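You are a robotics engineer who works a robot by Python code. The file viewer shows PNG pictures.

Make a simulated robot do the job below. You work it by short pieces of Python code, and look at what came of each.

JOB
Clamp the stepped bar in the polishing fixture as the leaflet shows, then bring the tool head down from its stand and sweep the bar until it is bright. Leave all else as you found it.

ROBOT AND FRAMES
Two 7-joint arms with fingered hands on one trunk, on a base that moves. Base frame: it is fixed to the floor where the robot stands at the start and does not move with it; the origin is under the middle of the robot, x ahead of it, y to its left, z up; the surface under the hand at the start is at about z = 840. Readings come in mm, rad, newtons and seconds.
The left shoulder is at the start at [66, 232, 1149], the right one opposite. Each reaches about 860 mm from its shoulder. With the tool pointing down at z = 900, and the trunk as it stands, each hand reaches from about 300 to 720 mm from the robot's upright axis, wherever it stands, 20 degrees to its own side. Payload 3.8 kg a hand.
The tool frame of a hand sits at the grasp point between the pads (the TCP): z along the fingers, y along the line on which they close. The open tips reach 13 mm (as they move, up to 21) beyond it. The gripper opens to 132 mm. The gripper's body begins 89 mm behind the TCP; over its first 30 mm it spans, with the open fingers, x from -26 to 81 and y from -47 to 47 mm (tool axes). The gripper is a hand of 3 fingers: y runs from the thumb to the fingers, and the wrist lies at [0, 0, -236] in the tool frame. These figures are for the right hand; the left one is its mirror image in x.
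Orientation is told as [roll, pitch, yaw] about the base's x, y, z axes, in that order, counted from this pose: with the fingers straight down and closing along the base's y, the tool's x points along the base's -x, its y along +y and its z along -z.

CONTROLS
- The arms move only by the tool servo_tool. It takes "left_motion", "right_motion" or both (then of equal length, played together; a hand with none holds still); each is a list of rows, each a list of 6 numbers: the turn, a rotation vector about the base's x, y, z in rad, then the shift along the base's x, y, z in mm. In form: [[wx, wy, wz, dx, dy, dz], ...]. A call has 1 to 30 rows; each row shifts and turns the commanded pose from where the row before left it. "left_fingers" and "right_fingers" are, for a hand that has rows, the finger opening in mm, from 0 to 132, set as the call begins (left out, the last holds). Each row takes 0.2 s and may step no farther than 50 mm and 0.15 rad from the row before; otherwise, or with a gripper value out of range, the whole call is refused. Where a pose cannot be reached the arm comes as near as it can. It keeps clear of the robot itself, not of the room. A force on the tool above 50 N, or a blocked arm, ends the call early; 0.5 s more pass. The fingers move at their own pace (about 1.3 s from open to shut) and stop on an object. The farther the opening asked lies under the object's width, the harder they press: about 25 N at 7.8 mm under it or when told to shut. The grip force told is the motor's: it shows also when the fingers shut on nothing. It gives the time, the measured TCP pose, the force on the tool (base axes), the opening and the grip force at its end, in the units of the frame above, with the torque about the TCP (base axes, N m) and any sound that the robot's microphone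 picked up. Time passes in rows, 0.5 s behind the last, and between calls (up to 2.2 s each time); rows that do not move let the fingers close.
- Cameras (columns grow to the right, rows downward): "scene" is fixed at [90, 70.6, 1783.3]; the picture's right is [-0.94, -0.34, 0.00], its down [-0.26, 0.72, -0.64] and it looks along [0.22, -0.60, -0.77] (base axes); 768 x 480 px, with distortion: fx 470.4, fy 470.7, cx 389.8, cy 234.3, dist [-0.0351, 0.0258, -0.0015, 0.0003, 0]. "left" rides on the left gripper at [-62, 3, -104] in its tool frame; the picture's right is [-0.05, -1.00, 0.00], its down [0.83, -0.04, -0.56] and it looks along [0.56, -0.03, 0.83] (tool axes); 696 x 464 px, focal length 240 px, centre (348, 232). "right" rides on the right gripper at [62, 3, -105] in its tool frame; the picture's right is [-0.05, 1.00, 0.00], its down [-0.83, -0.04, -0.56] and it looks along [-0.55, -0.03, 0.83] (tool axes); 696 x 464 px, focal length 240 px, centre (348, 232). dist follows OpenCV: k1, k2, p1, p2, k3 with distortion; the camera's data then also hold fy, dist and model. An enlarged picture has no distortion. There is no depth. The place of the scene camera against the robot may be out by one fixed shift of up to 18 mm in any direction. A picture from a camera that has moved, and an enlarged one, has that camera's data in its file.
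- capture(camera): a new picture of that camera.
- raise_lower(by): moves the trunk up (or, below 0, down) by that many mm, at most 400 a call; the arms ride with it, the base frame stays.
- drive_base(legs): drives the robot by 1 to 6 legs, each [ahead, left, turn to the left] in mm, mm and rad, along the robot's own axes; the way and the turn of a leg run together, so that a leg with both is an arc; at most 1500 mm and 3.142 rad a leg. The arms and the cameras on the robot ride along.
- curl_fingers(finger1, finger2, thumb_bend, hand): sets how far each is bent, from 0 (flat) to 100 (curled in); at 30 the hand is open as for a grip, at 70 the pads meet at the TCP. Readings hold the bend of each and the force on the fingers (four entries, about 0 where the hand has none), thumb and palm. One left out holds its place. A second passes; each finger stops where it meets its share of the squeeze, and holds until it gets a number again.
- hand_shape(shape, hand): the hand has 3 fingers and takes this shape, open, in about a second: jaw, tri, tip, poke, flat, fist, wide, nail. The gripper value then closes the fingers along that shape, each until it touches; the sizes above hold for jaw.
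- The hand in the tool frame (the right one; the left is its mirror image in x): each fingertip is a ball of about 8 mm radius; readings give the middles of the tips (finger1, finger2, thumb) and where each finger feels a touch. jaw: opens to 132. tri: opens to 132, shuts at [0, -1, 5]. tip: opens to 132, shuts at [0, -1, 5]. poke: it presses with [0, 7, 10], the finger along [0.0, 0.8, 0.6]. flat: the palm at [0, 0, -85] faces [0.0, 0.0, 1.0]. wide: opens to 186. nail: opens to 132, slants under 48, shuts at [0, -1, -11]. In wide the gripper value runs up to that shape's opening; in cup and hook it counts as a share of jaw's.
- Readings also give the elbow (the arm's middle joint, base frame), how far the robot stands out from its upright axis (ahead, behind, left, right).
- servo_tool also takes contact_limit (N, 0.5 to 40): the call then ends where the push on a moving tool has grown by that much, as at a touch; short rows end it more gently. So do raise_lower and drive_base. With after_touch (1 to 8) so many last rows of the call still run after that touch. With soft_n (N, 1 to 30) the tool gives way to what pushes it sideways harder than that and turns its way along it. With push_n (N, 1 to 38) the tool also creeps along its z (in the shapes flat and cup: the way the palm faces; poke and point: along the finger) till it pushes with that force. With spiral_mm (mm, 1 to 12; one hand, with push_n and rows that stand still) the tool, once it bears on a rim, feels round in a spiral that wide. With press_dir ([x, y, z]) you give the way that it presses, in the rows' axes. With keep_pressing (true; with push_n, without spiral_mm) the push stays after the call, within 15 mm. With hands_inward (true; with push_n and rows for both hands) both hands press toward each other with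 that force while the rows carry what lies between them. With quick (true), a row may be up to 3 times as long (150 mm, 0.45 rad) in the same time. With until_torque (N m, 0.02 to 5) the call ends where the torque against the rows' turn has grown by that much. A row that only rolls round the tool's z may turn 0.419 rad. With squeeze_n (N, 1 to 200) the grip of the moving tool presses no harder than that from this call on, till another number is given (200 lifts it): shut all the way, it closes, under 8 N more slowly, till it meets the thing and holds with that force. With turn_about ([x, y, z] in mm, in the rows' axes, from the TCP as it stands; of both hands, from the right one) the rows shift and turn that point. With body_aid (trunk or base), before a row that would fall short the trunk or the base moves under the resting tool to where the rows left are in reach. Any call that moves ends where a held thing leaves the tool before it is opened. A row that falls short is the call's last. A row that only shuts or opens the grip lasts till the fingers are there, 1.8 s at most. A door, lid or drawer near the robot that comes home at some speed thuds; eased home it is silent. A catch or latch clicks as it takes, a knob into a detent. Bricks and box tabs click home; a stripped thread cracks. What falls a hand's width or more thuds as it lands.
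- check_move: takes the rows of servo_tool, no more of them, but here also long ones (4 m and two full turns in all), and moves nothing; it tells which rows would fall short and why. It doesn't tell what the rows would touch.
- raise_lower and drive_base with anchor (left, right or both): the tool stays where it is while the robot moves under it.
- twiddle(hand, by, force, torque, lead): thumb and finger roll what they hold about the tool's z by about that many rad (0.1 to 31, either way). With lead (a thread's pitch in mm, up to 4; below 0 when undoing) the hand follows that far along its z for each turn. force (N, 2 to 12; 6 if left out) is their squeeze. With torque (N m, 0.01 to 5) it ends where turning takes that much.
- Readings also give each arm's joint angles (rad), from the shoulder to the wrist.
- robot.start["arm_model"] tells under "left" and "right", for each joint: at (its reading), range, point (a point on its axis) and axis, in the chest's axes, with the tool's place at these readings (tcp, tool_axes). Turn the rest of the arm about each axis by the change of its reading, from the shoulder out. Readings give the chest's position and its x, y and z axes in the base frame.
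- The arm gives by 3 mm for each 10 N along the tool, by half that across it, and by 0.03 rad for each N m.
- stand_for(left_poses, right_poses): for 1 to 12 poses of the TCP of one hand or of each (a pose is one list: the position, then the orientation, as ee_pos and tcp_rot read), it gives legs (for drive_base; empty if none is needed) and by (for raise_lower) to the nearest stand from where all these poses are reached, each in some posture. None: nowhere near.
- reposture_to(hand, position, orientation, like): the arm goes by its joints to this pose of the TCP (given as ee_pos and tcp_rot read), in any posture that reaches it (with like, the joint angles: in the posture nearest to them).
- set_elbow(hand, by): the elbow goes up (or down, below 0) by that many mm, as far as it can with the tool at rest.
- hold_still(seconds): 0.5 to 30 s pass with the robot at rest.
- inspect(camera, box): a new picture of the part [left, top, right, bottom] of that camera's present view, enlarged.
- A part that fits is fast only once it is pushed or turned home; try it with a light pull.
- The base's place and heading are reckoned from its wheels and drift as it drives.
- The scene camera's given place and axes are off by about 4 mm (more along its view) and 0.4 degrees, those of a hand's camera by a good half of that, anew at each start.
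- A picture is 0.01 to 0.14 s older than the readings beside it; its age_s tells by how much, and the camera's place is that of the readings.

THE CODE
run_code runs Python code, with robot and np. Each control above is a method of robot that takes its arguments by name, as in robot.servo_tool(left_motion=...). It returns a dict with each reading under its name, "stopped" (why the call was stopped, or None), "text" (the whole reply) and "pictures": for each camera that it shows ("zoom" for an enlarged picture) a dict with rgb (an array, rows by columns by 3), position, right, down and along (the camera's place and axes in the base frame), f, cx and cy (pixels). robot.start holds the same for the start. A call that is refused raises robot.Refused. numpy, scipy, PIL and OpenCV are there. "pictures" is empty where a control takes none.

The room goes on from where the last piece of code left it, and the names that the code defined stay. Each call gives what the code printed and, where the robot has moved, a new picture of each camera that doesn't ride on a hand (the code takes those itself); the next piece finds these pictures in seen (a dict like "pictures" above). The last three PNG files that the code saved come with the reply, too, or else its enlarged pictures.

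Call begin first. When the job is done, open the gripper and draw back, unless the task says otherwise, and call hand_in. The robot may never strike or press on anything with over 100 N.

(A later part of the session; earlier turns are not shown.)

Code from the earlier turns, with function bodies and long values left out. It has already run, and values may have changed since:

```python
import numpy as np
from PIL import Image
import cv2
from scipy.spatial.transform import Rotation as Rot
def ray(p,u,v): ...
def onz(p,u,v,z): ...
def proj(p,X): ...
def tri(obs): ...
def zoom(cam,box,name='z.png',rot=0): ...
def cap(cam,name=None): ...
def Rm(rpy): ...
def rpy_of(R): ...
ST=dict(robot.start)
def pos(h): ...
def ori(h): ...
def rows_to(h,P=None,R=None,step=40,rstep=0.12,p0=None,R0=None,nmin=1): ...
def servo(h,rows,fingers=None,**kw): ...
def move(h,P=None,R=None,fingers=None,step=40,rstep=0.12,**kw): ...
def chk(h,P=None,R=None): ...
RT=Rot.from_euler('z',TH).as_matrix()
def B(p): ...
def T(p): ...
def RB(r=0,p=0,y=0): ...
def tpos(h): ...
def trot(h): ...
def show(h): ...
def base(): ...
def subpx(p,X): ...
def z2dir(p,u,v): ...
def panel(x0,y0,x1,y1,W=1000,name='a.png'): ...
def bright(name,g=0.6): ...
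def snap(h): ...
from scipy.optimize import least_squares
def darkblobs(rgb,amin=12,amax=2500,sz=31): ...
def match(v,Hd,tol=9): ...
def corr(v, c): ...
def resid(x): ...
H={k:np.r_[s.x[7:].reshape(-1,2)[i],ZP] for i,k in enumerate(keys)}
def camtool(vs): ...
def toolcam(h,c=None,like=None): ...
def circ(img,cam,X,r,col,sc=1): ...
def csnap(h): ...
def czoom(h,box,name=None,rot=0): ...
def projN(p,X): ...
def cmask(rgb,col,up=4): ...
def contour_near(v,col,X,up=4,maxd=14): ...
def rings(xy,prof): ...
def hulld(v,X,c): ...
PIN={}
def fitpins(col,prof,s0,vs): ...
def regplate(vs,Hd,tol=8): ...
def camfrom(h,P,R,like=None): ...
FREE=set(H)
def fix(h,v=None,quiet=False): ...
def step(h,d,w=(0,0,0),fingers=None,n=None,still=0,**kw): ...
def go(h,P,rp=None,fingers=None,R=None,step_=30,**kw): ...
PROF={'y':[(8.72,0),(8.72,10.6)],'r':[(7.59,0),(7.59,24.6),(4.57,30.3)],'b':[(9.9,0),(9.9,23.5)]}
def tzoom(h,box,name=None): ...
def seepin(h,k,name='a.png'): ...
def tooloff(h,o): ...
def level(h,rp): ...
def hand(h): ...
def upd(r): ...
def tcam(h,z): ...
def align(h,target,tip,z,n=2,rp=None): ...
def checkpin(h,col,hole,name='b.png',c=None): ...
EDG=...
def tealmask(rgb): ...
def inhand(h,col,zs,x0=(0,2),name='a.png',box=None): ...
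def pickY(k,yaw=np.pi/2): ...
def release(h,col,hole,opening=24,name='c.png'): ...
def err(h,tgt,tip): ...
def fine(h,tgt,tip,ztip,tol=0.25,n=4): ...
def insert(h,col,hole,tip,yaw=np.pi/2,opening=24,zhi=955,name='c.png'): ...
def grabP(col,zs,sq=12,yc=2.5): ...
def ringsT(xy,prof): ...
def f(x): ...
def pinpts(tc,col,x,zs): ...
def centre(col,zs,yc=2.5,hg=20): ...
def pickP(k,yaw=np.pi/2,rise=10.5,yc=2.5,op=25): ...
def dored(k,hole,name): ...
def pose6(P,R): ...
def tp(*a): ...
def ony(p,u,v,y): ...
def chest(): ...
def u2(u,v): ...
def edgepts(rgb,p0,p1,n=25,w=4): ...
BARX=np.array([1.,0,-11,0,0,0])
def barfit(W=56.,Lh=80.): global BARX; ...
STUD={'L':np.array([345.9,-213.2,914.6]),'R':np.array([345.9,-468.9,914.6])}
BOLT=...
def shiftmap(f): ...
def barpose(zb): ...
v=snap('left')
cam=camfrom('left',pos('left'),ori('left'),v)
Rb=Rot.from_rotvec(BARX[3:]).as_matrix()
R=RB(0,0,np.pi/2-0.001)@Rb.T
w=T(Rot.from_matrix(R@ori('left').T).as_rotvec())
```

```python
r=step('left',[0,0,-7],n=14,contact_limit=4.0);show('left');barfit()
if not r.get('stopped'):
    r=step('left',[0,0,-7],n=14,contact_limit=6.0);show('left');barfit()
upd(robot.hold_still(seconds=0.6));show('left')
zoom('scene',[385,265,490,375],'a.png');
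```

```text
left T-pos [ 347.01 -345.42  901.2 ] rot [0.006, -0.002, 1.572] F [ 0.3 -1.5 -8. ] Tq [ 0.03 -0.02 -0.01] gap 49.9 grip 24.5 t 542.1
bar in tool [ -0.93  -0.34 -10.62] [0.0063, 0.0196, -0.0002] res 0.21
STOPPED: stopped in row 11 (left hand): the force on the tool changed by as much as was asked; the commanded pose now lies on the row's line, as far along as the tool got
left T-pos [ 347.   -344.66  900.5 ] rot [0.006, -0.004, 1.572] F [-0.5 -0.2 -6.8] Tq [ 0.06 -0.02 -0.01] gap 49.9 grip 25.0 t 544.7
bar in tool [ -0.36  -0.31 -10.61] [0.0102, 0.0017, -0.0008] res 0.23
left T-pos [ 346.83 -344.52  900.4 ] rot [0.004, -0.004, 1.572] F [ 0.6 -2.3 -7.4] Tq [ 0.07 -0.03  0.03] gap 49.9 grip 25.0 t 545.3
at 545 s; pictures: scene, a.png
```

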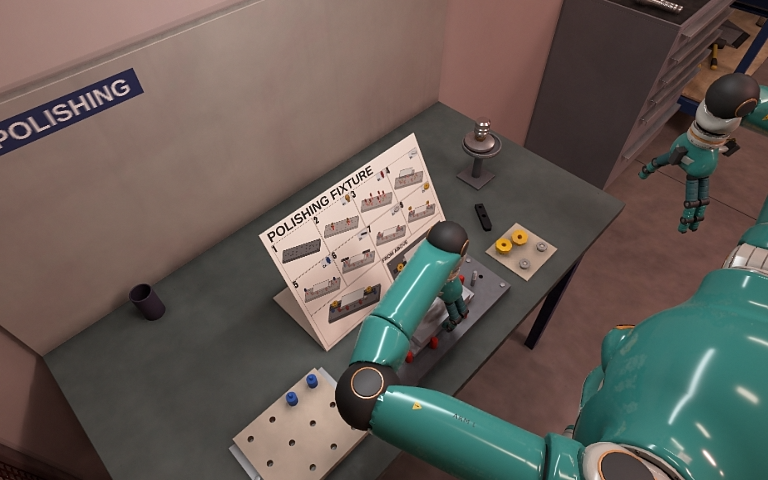

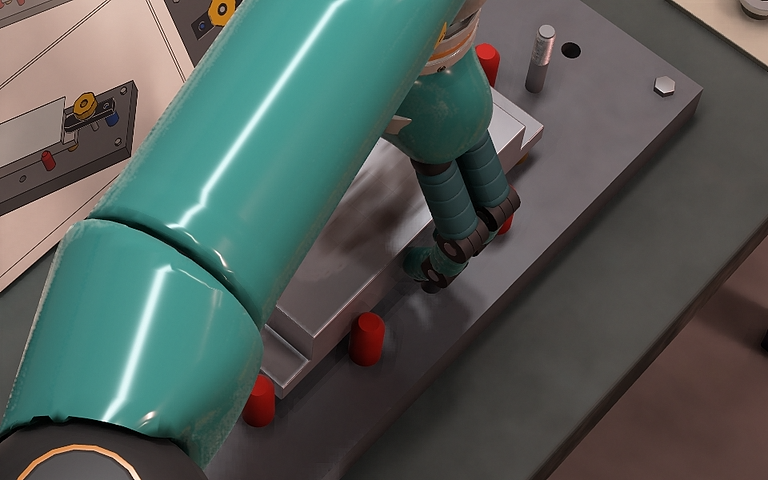

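```python
step('left',[0,-0.3,-2.3],n=4,still=3);show('left')
servo('left',[[0]*6]*4,80);show('left')
step('left',[0,0,70],n=5)
go('left',[385,-343,985],(0,0,0),fingers=125)
FREE-= {'dL','dR'}
c=fix('left');z=zoom('left',[130,70,620,300],'b.png')
go('left',[346,-230,985],(0,0,np.pi/2));c=fix('left');z=zoom('left',[200,60,500,360],'c.png')
```

```text
left T-pos [ 347.   -344.66  900.1 ] rot [0.006, -0.004, 1.572] F [ 0.7 -0.1  0.3] Tq [ 0.11 -0.03 -0.01] gap 49.9 grip 25.4 t 546.7
left T-pos [ 346.96 -344.57  900.4 ] rot [0.006, -0.002, 1.572] F [0.3 0.1 0.2] Tq [-0.02 -0.01 -0.02] gap 77.9 grip 0.0 t 549.4
fix n 1 tcp [ 386.35 -340.6   984.64] rot [-0.0039, -0.0025, -0.0057] vs read [ 0.95  1.04 -1.26] rms 0.02
fix n 2 tcp [ 343.02 -230.42  982.96] rot [0.0027, 0.0026, 1.5949] vs read [-3.25 -0.2  -0.94] rms 0.06
at 557 s; pictures: scene, b.png, c.png
```

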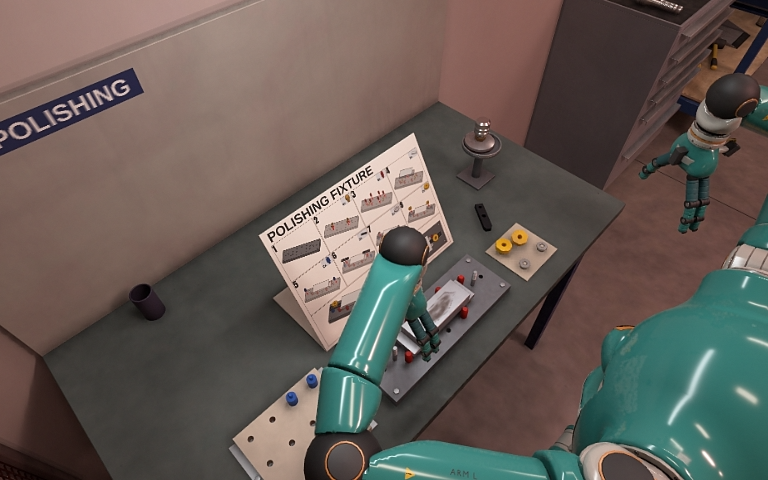

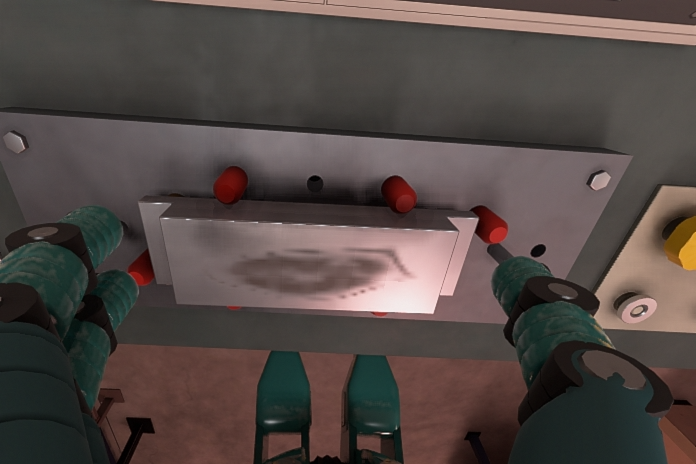

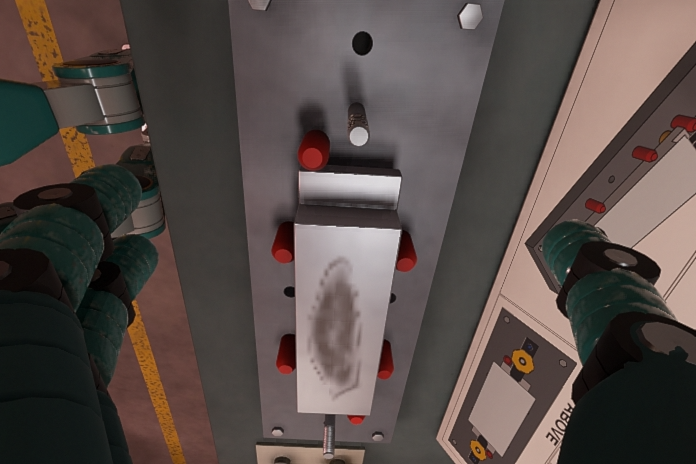

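```python
def PCen(): return np.mean([H[k] for k in('rL','rR','rBL','rBR','rFL','rFR')],0)
def PAx():
    d=H['hL']-H['hR'];d/=np.linalg.norm(d);return np.cross(d,[0,0,1.]),d   # ex (into), ey (left)
def PP(a,b,z=0):
    ex,ey=PAx();return PCen()+a*ex+b*ey+[0,0,z]
def circ3(c,r,n=14):
    a=np.linspace(0,2*np.pi,n,endpoint=False)
    return np.c_[c[0]+r*np.cos(a),c[1]+r*np.sin(a),np.full(n,c[2])],np.c_[-np.sin(a),np.cos(a),0*a]
def line3(a,b,sp=8,m=4):
    L=np.linalg.norm(b-a);t=(b-a)/L;s=np.arange(m,L-m+.1,sp);return a+s[:,None]*t,np.tile(t,(len(s),1))
PW,PL=64.8,190.1
USE=set(['plate','holes','studL','studR','reds'])
def model():
    F=[]
    for a,b in [((-PW,-PL),(-PW,PL)),((PW,-PL),(PW,PL)),((-PW,PL),(PW,PL)),((-PW,-PL),(PW,-PL))]: F.append(('plate',*line3(PP(*a),PP(*b))))
    for k in FREE: F.append(('holes',*circ3(H[k],5.0)))
    for k in STUD: F.append(('stud'+k,*circ3(STUD[k],4.0,10)))
    for k in H:
        if k[0]=='r': F.append(('reds',*circ3(H[k]+[0,0,30.7],4.93,10)))
    F=[f for f in F if f[0] in USE]
    return np.vstack([f[1] for f in F])@RT.T,np.vstack([f[2] for f in F])@RT.T,np.concatenate([[f[0]]*len(f[1]) for f in F])
def fingermask(rgb):
    a=cv2.GaussianBlur(rgb,(0,0),1.2).astype(float)+1
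    m=((a[...,1]/a[...,0]>1.22)&(a[...,1]/a[...,2]>0.85)).astype(np.uint8)
    m=cv2.morphologyEx(m,cv2.MORPH_OPEN,np.ones((3,3),np.uint8))
    m=cv2.morphologyEx(m,cv2.MORPH_CLOSE,np.ones((25,25),np.uint8))
    return cv2.dilate(m,np.ones((13,13),np.uint8))>0
def findedges(g,cam,X,Tg,w,mask,thr=0.012):
    z=(X-cam['position'])@cam['along'];Q=projN(cam,X);t=projN(cam,X+0.1*Tg)-Q;t/=np.linalg.norm(t,axis=1)[:,None];N=np.c_[-t[:,1],t[:,0]]
    hh,ww=g.shape[:2];ok=(z>30)&(Q[:,0]>w+2)&(Q[:,0]<ww-w-3)&(Q[:,1]>w+2)&(Q[:,1]<hh-w-3)
    qi=np.clip(np.nan_to_num(Q).round().astype(int),0,[ww-1,hh-1]);ok&=~mask[qi[:,1],qi[:,0]]
    s=np.arange(-w,w+.01,0.25);P=(Q[:,None]+s[None,:,None]*N[:,None]).astype(np.float32)
    pr=cv2.remap(g,P[...,0],P[...,1],cv2.INTER_CUBIC)
    d=np.linalg.norm(np.gradient(pr,axis=1),axis=2);dw=d*np.exp(-0.5*(s/(w*0.9))**2);j=dw.argmax(1);mx=d[np.arange(len(j)),j]
    ok&=(mx>thr)&(j>0)&(j<len(s)-1)
    return ok,Q+s[j][:,None]*N,N
def fix(h,v=None,quiet=False,name=None,sp=2.0,sr=0.004,w0=5,x0=None):
    v=snap(h) if v is None else v
    P,R=v['tcp'],v['R'];X,Tg,lab=model();mask=fingermask(v['rgb'])
    g=cv2.GaussianBlur((v['rgb'].astype(np.float32)/255)**0.7,(0,0),0.7)
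    x=np.zeros(6) if x0 is None else np.array(x0,float)
    cm=lambda x:camfrom(h,P+x[:3],Rot.from_rotvec(x[3:]).as_matrix()@R,v)
    for w in (w0,3,2,1.5):
        ok,E,N=findedges(g,cm(x),X,Tg,w,mask)
        f=lambda x:((projN(cm(x),X[ok])-E[ok])*N[ok]).sum(1)
        fs=w/5
        for it in range(3):
            r=f(x);wt=1/np.sqrt(1+(r/fs)**2)
            s=least_squares(lambda x:np.r_[f(x)*wt/0.6,x[:3]/sp,x[3:]/sr],x,x_scale=[1,1,1,.01,.01,.01],max_nfev=4);x=s.x
    r=f(x);c=cm(x)
    if not quiet: print('fix n',(abs(r)<0.5).sum(),'/',ok.sum(),'tcp',T(c['tcp']),'rot',rpy_of(RT.T@c['R']).round(4).tolist(),'vs read',T(x[:3]),T(x[3:]*1000).round(1))
    if name:
        im=cv2.resize(((v['rgb']/255.)**0.7*255).astype(np.uint8),None,fx=2,fy=2,interpolation=cv2.INTER_CUBIC)
        for q,rr in zip(projN(c,X[ok]),r): cv2.circle(im,tuple(np.int32(((q+0.5)*2-0.5).round())),1,(0,255,0) if abs(rr)<0.5 else (255,0,0),-1)
        Image.fromarray(im).save(name)
    c['res']={l:np.round(np.median(r[lab[ok]==l]),2) for l in set(lab[ok])};c['x']=x
    return c
c=fix('left',name='a.png');print(c['res'])
for P,rp in [([346,-180,960],(0,0,np.pi/2)),([385,-250,985],(0,0,0)),([385,-440,985],(0,0,0)),([346,-500,970],(0,0,-np.pi/2))]:
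    go('left',P,rp,fingers=60);c=fix('left',name='b.png');print(c['res'])
```

```text
fix n 201 / 252 tcp [ 343.14 -229.92  982.47] rot [0.0026, 0.0069, 1.5907] vs read [-3.13  0.29 -1.43] [-3.9  0.5  9.7]
{np.str_('plate'): np.float64(-0.0), np.str_('studR'): np.float64(-0.38), np.str_('holes'): np.float64(0.24), np.str_('studL'): np.float64(-0.13), np.str_('reds'): np.float64(-0.22)}
fix n 165 / 227 tcp [ 342.64 -180.7   959.43] rot [0.0071, -0.0001, 1.5806] vs read [-3.14  0.34  0.53] [ 1.1  2.1 13.6]
{np.str_('plate'): np.float64(0.01), np.str_('studR'): np.float64(-0.0), np.str_('holes'): np.float64(0.2), np.str_('studL'): np.float64(-0.28), np.str_('reds'): np.float64(0.04)}
fix n 149 / 188 tcp [ 382.18 -247.19  986.34] rot [0.005, -0.0007, 0.0099] vs read [-1.53  1.13 -0.36] [ 2.  -1.6 10.9]
{np.str_('plate'): np.float64(-0.01), np.str_('studR'): np.float64(-0.24), np.str_('holes'): np.float64(0.05), np.str_('studL'): np.float64(-0.0), np.str_('reds'): np.float64(-0.01)}
fix n 153 / 171 tcp [ 385.83 -439.38  983.14] rot [0.0011, -0.006, 0.0114] vs read [ 0.95  2.37 -1.16] [ 2.1 -1.  11.4]
{np.str_('plate'): np.float64(0.0), np.str_('studR'): np.float64(-0.09), np.str_('holes'): np.float64(0.03), np.str_('studL'): np.float64(-0.25), np.str_('reds'): np.float64(-0.01)}
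fix n 137 / 182 tcp [ 350.3  -498.72  971.43] rot [0.0027, -0.0042, -1.5629] vs read [ 2.99 -0.1   0.73] [-4.2 -0.7 10.1]
{np.str_('plate'): np.float64(0.01), np.str_('studR'): np.float64(-0.1), np.str_('holes'): np.float64(0.17), np.str_('studL'): np.float64(-0.41), np.str_('reds'): np.float64(-0.0)}
at 567 s; pictures: scene, a.png, b.png
```

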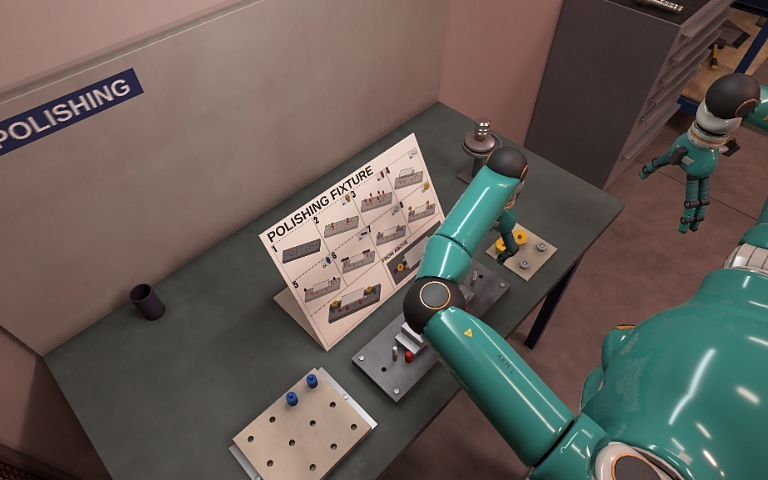

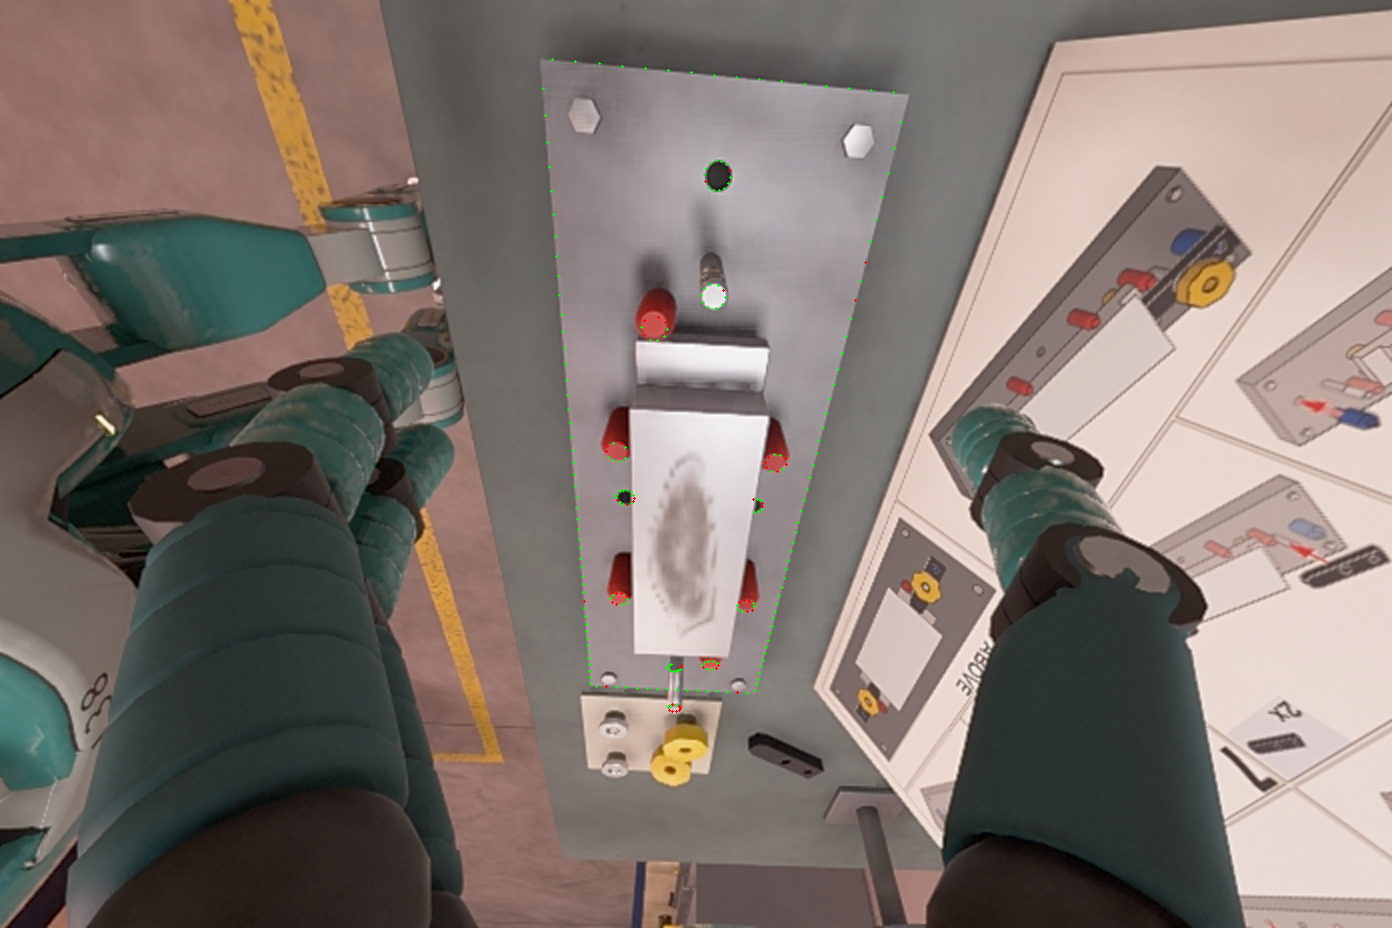

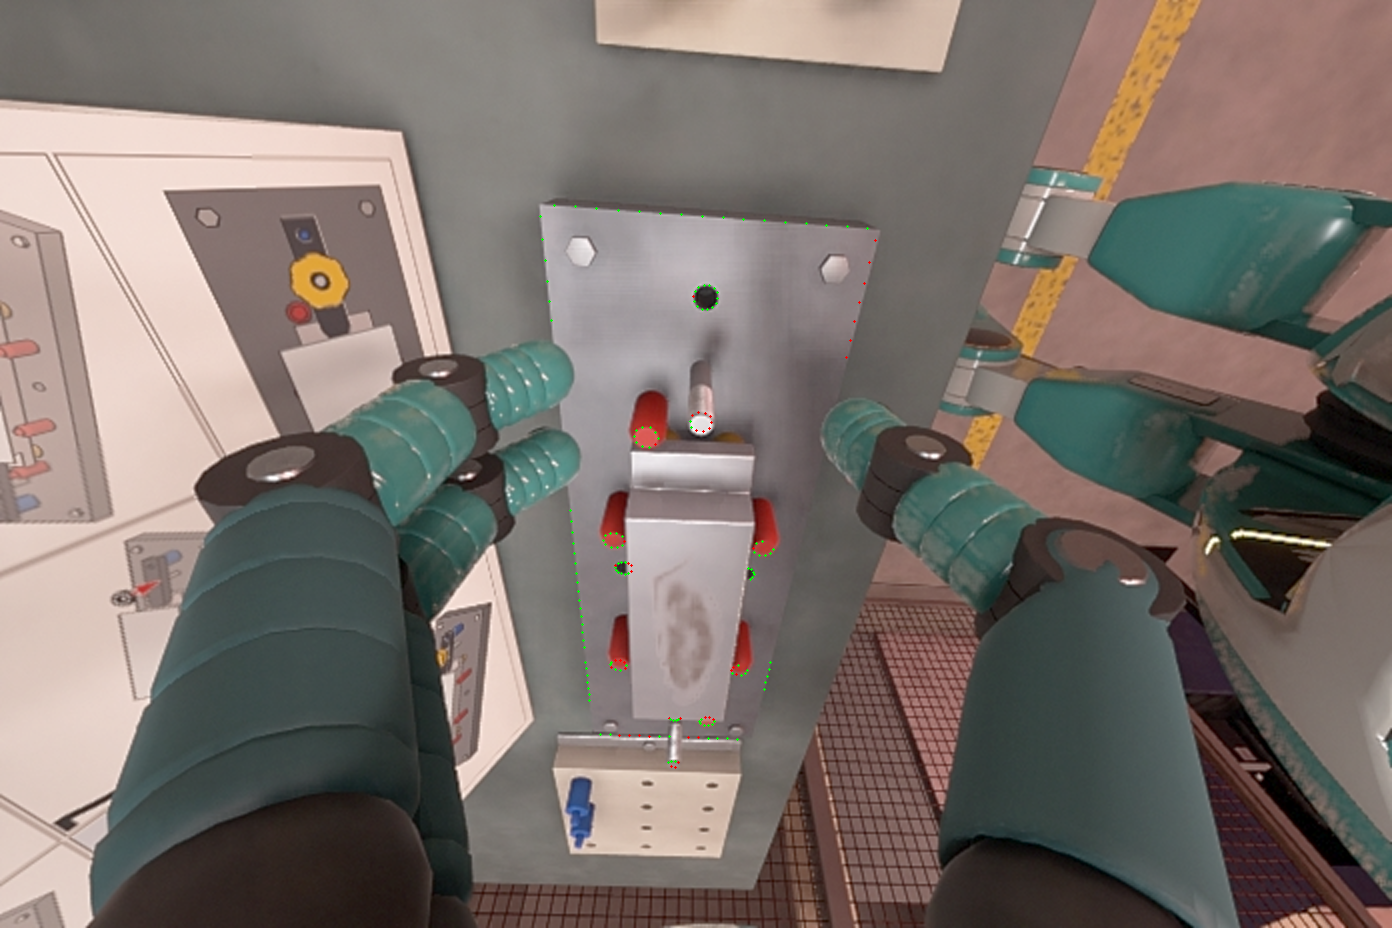

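```python
def remap(dyaw,d):
    c0=PCen().copy();shiftmap(lambda p:c0+Rot.from_euler('z',dyaw).apply(p-c0)+np.array(d,float))
remap(-0.0125,[0.1,-0.8,0])
go('left',[360,-300,985],(0,0,0))
PROF['b']=[(10,0),(10,24),(4,34)]
h='left';k='b1';yc=1.5
go(h,[PIN[k][0]+1.5,PIN[k][1],975],(0,0,np.pi/2),fingers=30)
go(h,[PIN[k][0]+1.5,PIN[k][1],925],(0,0,np.pi/2))
print(PIN[k]);xy=seepin(h,k,'a.png');show(h)
```

```text
[433.94 -65.22]
pin b1 [432.51 -66.3 ] vs map [-1.43 -1.08] res 1.06
left T-pos [434.51 -66.83 925.6 ] rot [-0.002, 0.002, 1.576] F [ 0.2  0.1 -0.9] Tq [0.02 0.02 0.01] gap 29.8 grip 0.0 t 574.5
at 575 s; pictures: scene, a.png
```

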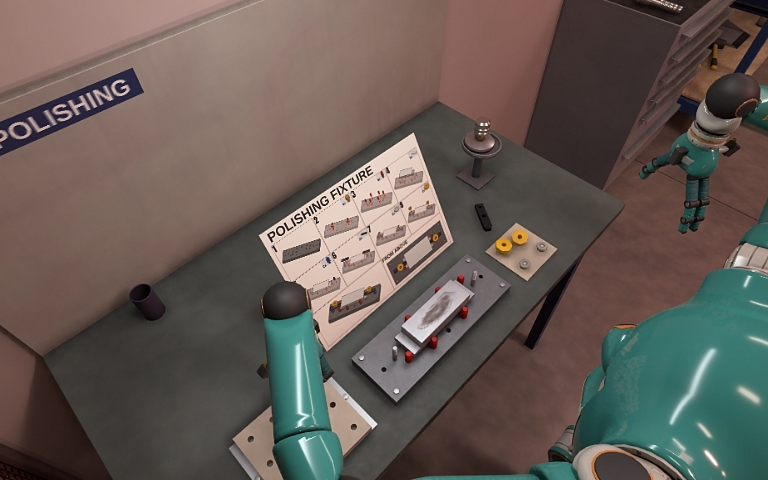

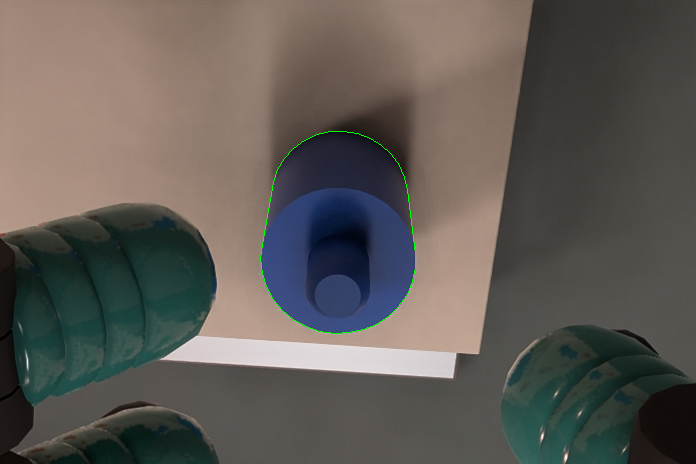

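```python
EDG['b']=[(10,24,'all'),(10,18,'sil'),(10,12,'sil'),(10,6,'sil'),(10,0,'near'),(4.7,-15,'near')]
PROF['b']=[(10,0),(10,24)]
PIN['b1']=xy-[0.8,0.4];PIN['b0']=PIN['b0']+[-1.4-0.8,-1.1]
zs=pickP('b1',rise=6,yc=1.5,op=30)
tip,b=grabP('b',zs,yc=1.5)
```

```text
pin b1 [432.5  -66.37] vs map [0.79 0.33] res 0.99
STOPPED: stopped in row 11 (left hand): the force on the tool changed by as much as was asked; the commanded pose now lies on the row's line, as far along as the tool got
left T-pos [434.82 -66.04 878.3 ] rot [-0.001, 0.002, 1.566] F [-0.8  0.4  0.7] Tq [ 0.   -0.01  0.01] gap 29.7 grip 0.1 t 582.1
inhand [-0.423, 1.28, -0.004, -0.0] tip [-0.49  1.27 36.2 ]
left T-pos [433.94 -65.55 884.3 ] rot [-0.003, 0.002, 1.566] F [-0.5  0.2  0.1] Tq [-0.03 -0.03 -0.04] gap 12.1 grip 11.9 t 586.3
 tips [[-12.3, 13.4, 4.7], [11.9, 13.1, 4.3], [0.1, -13.4, 2.6]] ff [6.6, 4.5, 0.0, 0.1, 10.3, 0.1] touch [[-7.5, 10.4, 4.4], [7.3, 9.8, 4.4], [-0.2, -7.0, 4.3]]
left T-pos [434.59 -66.03 961.1 ] rot [-0.003, 0.002, 1.566] F [ 1.3  0.3 -1. ] Tq [ 0.02  0.01 -0.01] gap 12.1 grip 11.8 t 589.4
 tips [[-12.3, 13.4, 4.7], [11.9, 13.1, 4.3], [0.1, -13.4, 2.6]] ff [6.6, 4.4, 0.0, 0.1, 10.4, 0.0] touch [[-8.4, 9.5, 5.0], [7.2, 9.5, 4.8], [0.0, -6.4, 4.2]]
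inhand [-0.234, 1.646, -0.006, -0.037] tip [-0.33  1.05 36.19]
at 589 s; pictures: scene, a.png, b.png
```

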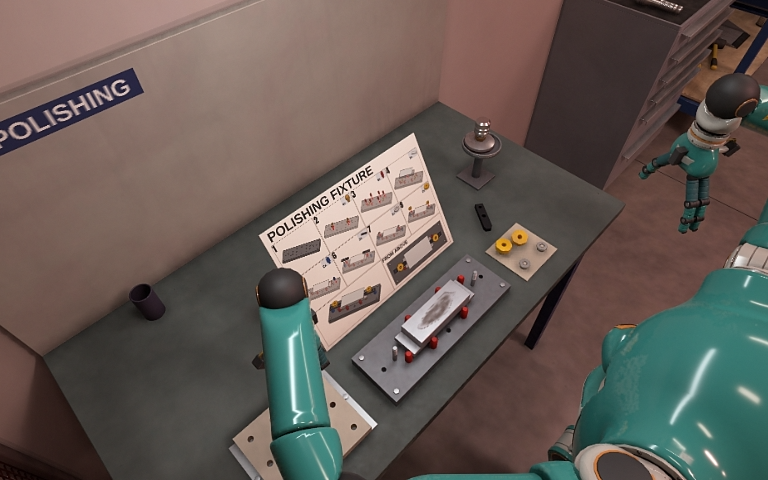

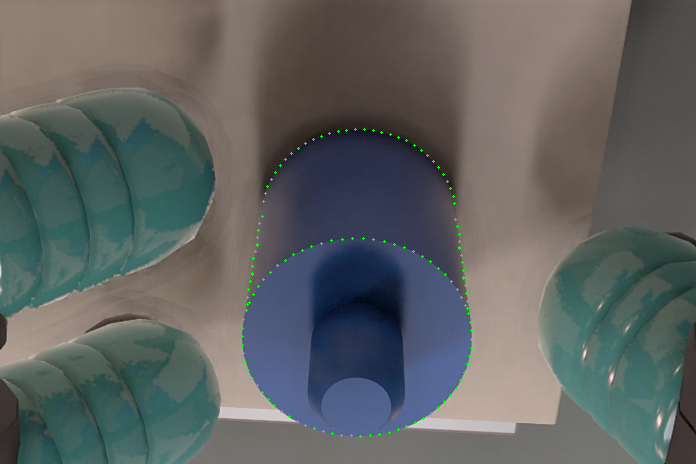

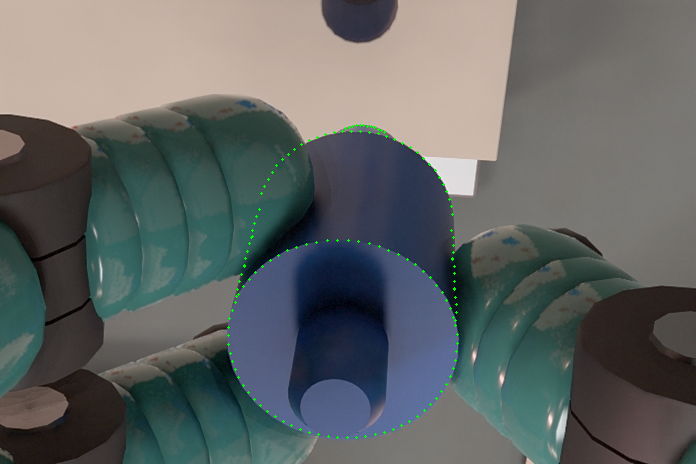

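```python
go('left',[380,-200,980],(0,0,0.6));go('left',[360,-380,980],(0,0,-0.5))
print(insert('left','b','hR',tip,yaw=-np.pi/2,opening=26,zhi=975))
```

```text
fix n 116 / 162 tcp [ 344.46 -504.75  974.68] rot [-0.0023, -0.0039, -1.575] vs read [0.89 0.24 0.58] [-4.9  0.3  0. ]
 align [ -0.1    0.77 -53.29]
 try [0. 0.] err before [-0.45  0.16] after [-0.18 -0.73] depth 8.3
STOPPED: stopped in row 16 (left hand): the force on the tool changed by as much as was asked; the commanded pose now lies on the row's line, as far along as the tool got
left T-pos [ 341.72 -503.52  885.5 ] rot [0.006, 0.006, -1.568] F [ 0.5 -0.6  0.6] Tq [-0.03 -0.   -0.01] gap 11.0 grip 11.5 t 608.0
depth 16.33796839092429 [ 0.49 -0.41]
 tips [[-12.2, 21.0, 5.6], [12.4, 22.0, 4.5], [-0.4, -22.0, 3.1]] ff [0.1, 0.0, 0.1, 0.0, 0.0, 0.0] touch None
True
at 611 s; pictures: scene, c.png
```

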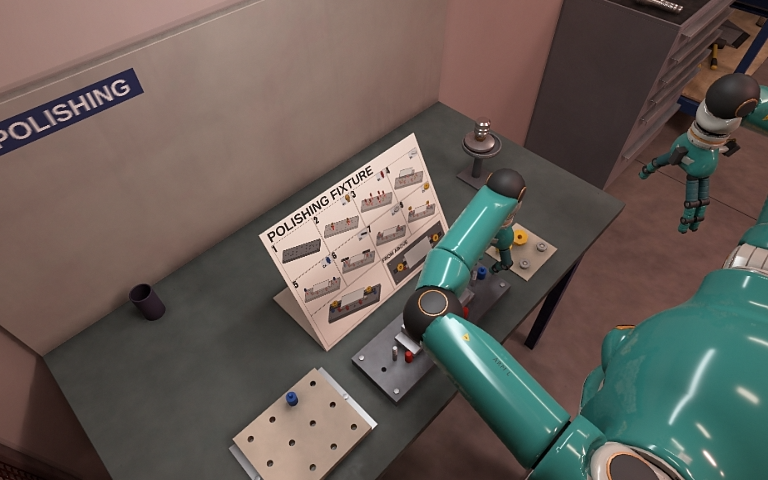

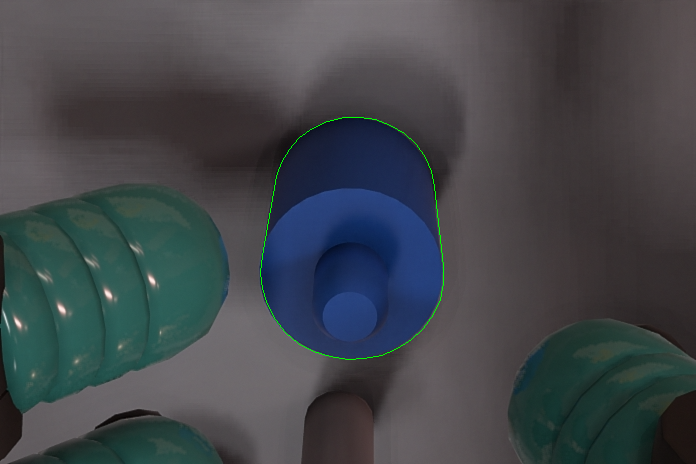

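```python
step('left',[0,0,980-tpos('left')[2]])
go('left',[360,-300,980],(0,0,0))
zs=pickP('b0',rise=6,yc=1.5,op=30)
tip,b=grabP('b',zs,yc=1.5)
if ST['left_grasp_force']>6 and abs(b[2])<0.08 and abs(b[3])<0.08:
    print(insert('left','b','hL',tip,yaw=np.pi/2,opening=26,zhi=970))
```

```text
pin b0 [433.63 -15.76] vs map [1.01 0.03] res 3.05
STOPPED: stopped in row 12 (left hand): the force on the tool changed by as much as was asked; the commanded pose now lies on the row's line, as far along as the tool got
left T-pos [434.39 -15.3  879.1 ] rot [0.002, -0.005, 1.57] F [ 0.1  0.  -0.6] Tq [0.02 0.01 0.02] gap 28.5 grip 0.1 t 625.5
inhand [0.319, 2.073, -0.0, -0.002] tip [ 0.31  2.04 36.2 ]
inhand [-0.623, 1.417, 0.002, -0.002] tip [-0.6   1.38 36.2 ]
inhand [0.781, 1.388, -0.0, -0.002] tip [ 0.78  1.36 36.2 ]
inhand [0.864, 1.363, 0.001, -0.003] tip [ 0.88  1.32 36.2 ]
left T-pos [435.53 -15.89 884.1 ] rot [0.0, -0.005, 1.571] F [ 0.5 -0.2  1.2] Tq [ 0.02 -0.    0.01] gap 10.2 grip 11.9 t 631.5
 tips [[-11.7, 14.4, 6.0], [11.9, 12.5, 5.6], [-0.2, -13.0, 4.6]] ff [6.6, 4.4, 0.0, 0.0, 11.0, 0.1] touch [[-8.4, 11.3, 5.1], [7.4, 9.3, 5.2], [-1.2, -5.5, 4.0]]
left T-pos [436.19 -16.14 961.  ] rot [-0.001, -0.002, 1.562] F [ 0.7  0.2 -1. ] Tq [0.01 0.   0.02] gap 10.2 grip 11.5 t 634.7
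 tips [[-11.7, 14.4, 6.0], [11.9, 12.5, 5.6], [-0.2, -13.0, 4.6]] ff [7.0, 4.6, 0.1, 0.0, 10.5, 0.0] touch [[-8.4, 10.5, 5.1], [7.6, 9.1, 5.6], [-1.2, -6.3, 4.0]]
inhand [-0.522, 2.558, 0.004, -0.03] tip [-0.46  2.08 36.19]
fix n 163 / 196 tcp [ 349.23 -185.71  968.  ] rot [0.0028, -0.0, 1.5722] vs read [-0.85 -0.9  -0.3 ] [-3.  -1.2  0.2]
 align [  2.     1.09 -46.61]
 try [0. 0.] err before [0.22 0.56] after [-0.23  0.19] depth 8.2
STOPPED: stopped in row 16 (left hand): the force on the tool changed by as much as was asked; the commanded pose now lies on the row's line, as far along as the tool got
left T-pos [ 353.36 -184.55  885.5 ] rot [-0.001, 0.005, 1.571] F [ 1.8 -0.9  0.8] Tq [-0.03 -0.01  0.01] gap 10.8 grip 12.1 t 648.3
depth 16.834858636248782 [-0.6   0.54]
 tips [[-11.9, 20.5, 4.8], [11.8, 20.8, 6.1], [0.4, -22.1, 4.3]] ff [0.0, 0.0, 0.0, 0.0, 0.0, 0.0] touch None
True
at 651 s; pictures: scene, a.png, b.png, c.png
```

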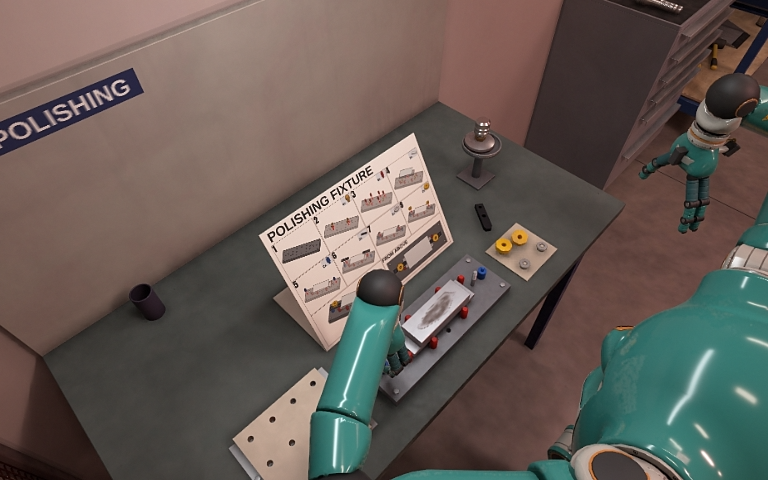

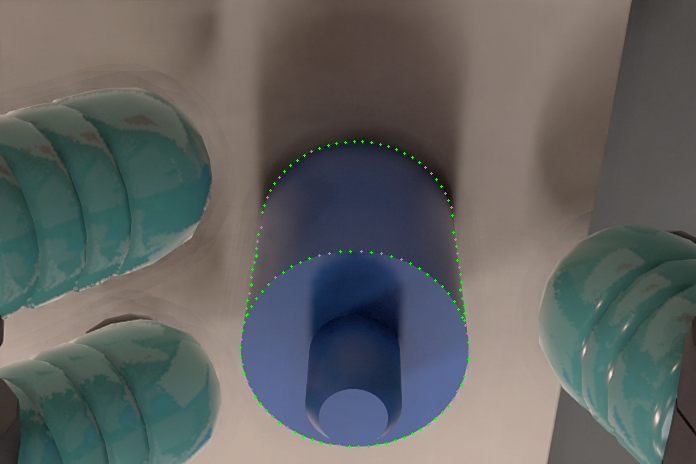

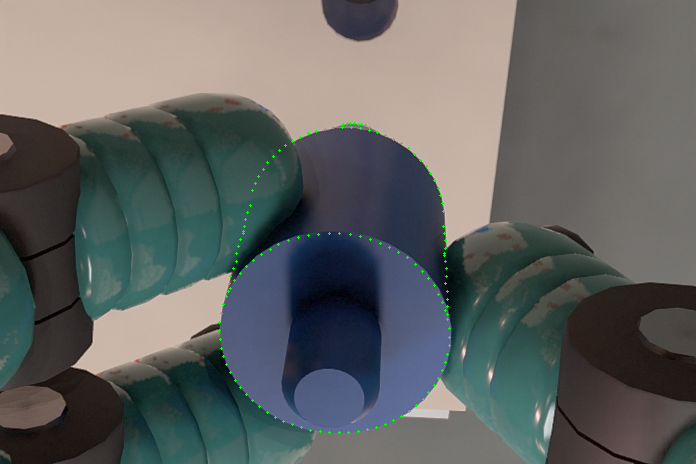

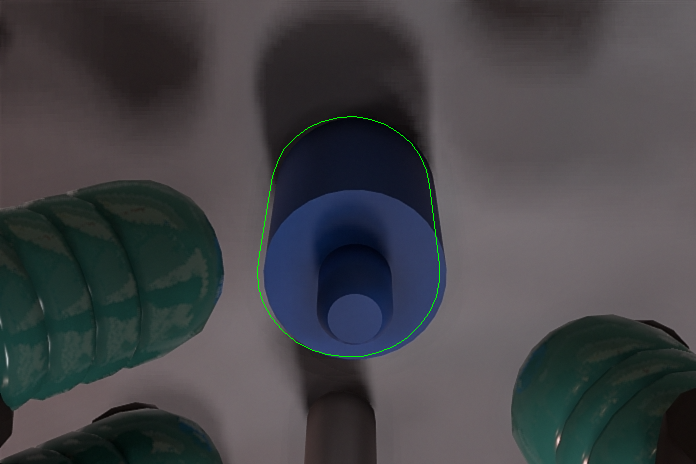

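```python
step('left',[0,0,1000-tpos('left')[2]])
go('left',[300,-150,1050],(0,0,1.0),fingers=60)
go('right',[150,-800,1120],(0,0,2.5))
go('right',[170,-930,1120],(0,0,3.9))
go('right',[170,-960,1130],(0,0,5.2));show('right');print(ST['right_joint angles'],T(ST['right_elbow']))
RV2=snap('right');Image.fromarray(cv2.resize(RV2['rgb'],None,fx=2,fy=2,interpolation=cv2.INTER_CUBIC)).save('a.png');bright('a.png',0.7)
```

```text
!! short by 14.391147467527757 time: 661.7
left_ee_pos: [214.0, -259.7, 1051.1]
left_tcp_rot: [-0.003, 0.003, 0.582]
left_ft_force: [-0.4, 0.2, -0.1]
left_wrist_torque: [0.0, 0.01, 0.04]
left_finger_gap: 59.5
left_grasp_force: 0.1
left_shape: jaw
left_bend: [52.0, 52.0, 52.0]
left_finger forces: [0.1, 0.1, 0.0, 0.0, 0.1, 0.1]
lef
right T-pos [ 168.66 -946.16 1126.3 ] rot [0.003, -0.002, -1.561] F [ 0.  -1.   0.2] Tq [-0.03  0.01  0.02] gap 131.7 grip 0.0 t 661.7
[-0.96, 1.674, 1.766, 1.682, -1.262, 2.019, -3.007] [ -98.25 -956.17 1222.9 ]
at 662 s; pictures: scene, a.png
```

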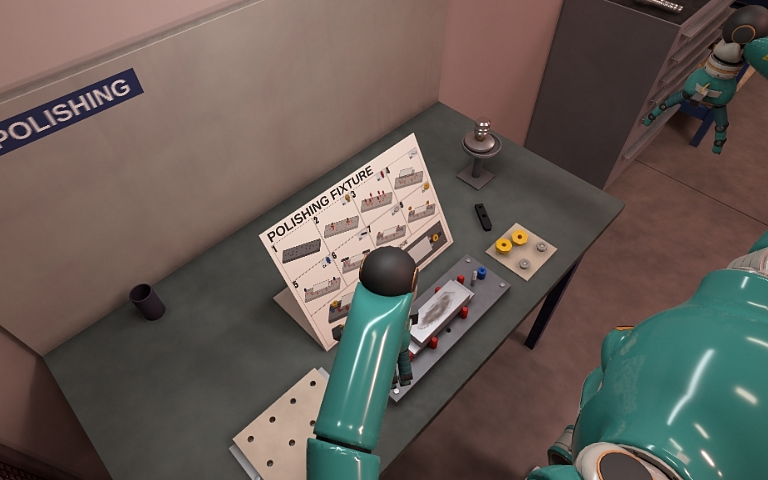

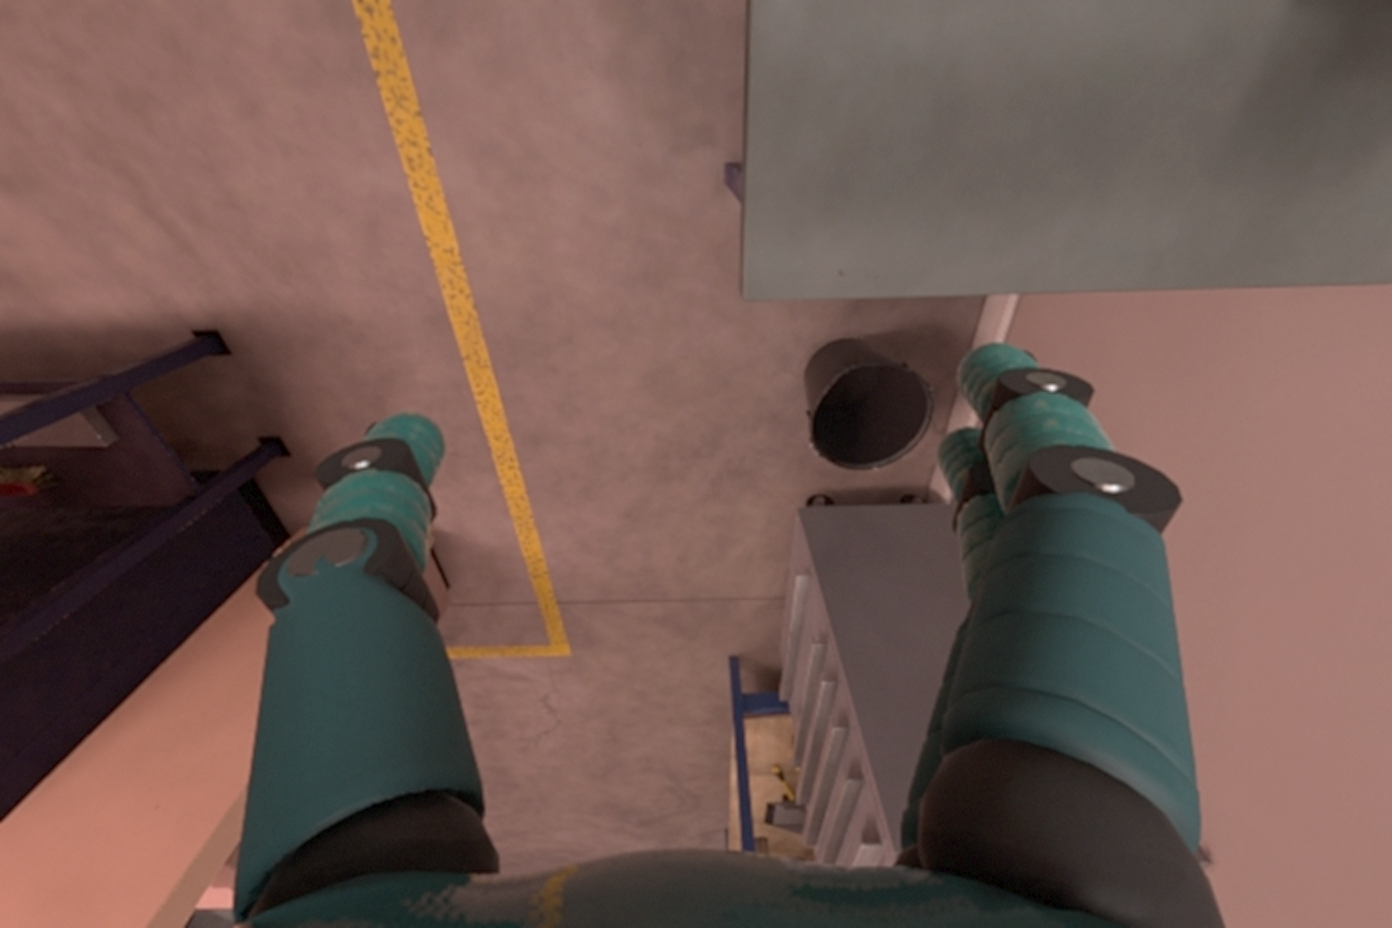

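```python
go('right',[170,-900,1120],(0,0,4.2))
for n,(u,v,z) in dict(bucketnear=(850,340,0),bucketleft=(805,385,0),castor1=(820,500,0),castor2=(912,500,0),wall=(935,480,0),wall2=(985,297,0),tablecorner=(744,298,840),tableend=(1390,287,840),leg=(727,172,0),shelfleg=(215,343,0),shelfleg2=(275,447,0)).items(): print(n,T(onz(RV2,u/2,v/2,z)))
go('right',[250,-800,1120],(0,0,2.8))
go('right',[330,-700,1080],(0,0,1.5))
go('right',[380,-680,1060],(0,0,0));show('right');print(ST['right_joint angles'],T(ST['right_elbow']))
RV3=snap('right');Image.fromarray(cv2.resize(RV3['rgb'],None,fx=2,fy=2,interpolation=cv2.INTER_CUBIC)).rotate(180).save('a.png');bright('a.png',0.7)
```

```text
bucketnear [  562.91 -1333.25     0.  ]
bucketleft [  455.15 -1456.92     0.  ]
castor1 [  537.62 -1866.1      0.  ]
castor2 [  836.96 -1880.03     0.  ]
wall [  893.16 -1802.48     0.  ]
wall2 [  886.56 -1236.94     0.  ]
tablecorner [ 206.5  -988.11  840.  ]
tableend [  717.02 -1002.16   840.  ]
leg [ 242.04 -940.71    0.  ]
shelfleg [-1103.88 -1267.03     0.  ]
shelfleg2 [-1116.38 -1587.73     0.  ]
right T-pos [ 380.86 -679.23 1058.9 ] rot [-0.0, -0.004, 0.0] F [0.3 0.3 0.7] Tq [ 0.    0.   -0.05] gap 131.7 grip 0.0 t 671.7
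[-0.731, 2.51, 1.26, 1.478, -1.054, 1.536, 2.196] [ 120.54 -832.5  1287.5 ]
at 672 s; pictures: scene, a.png
```

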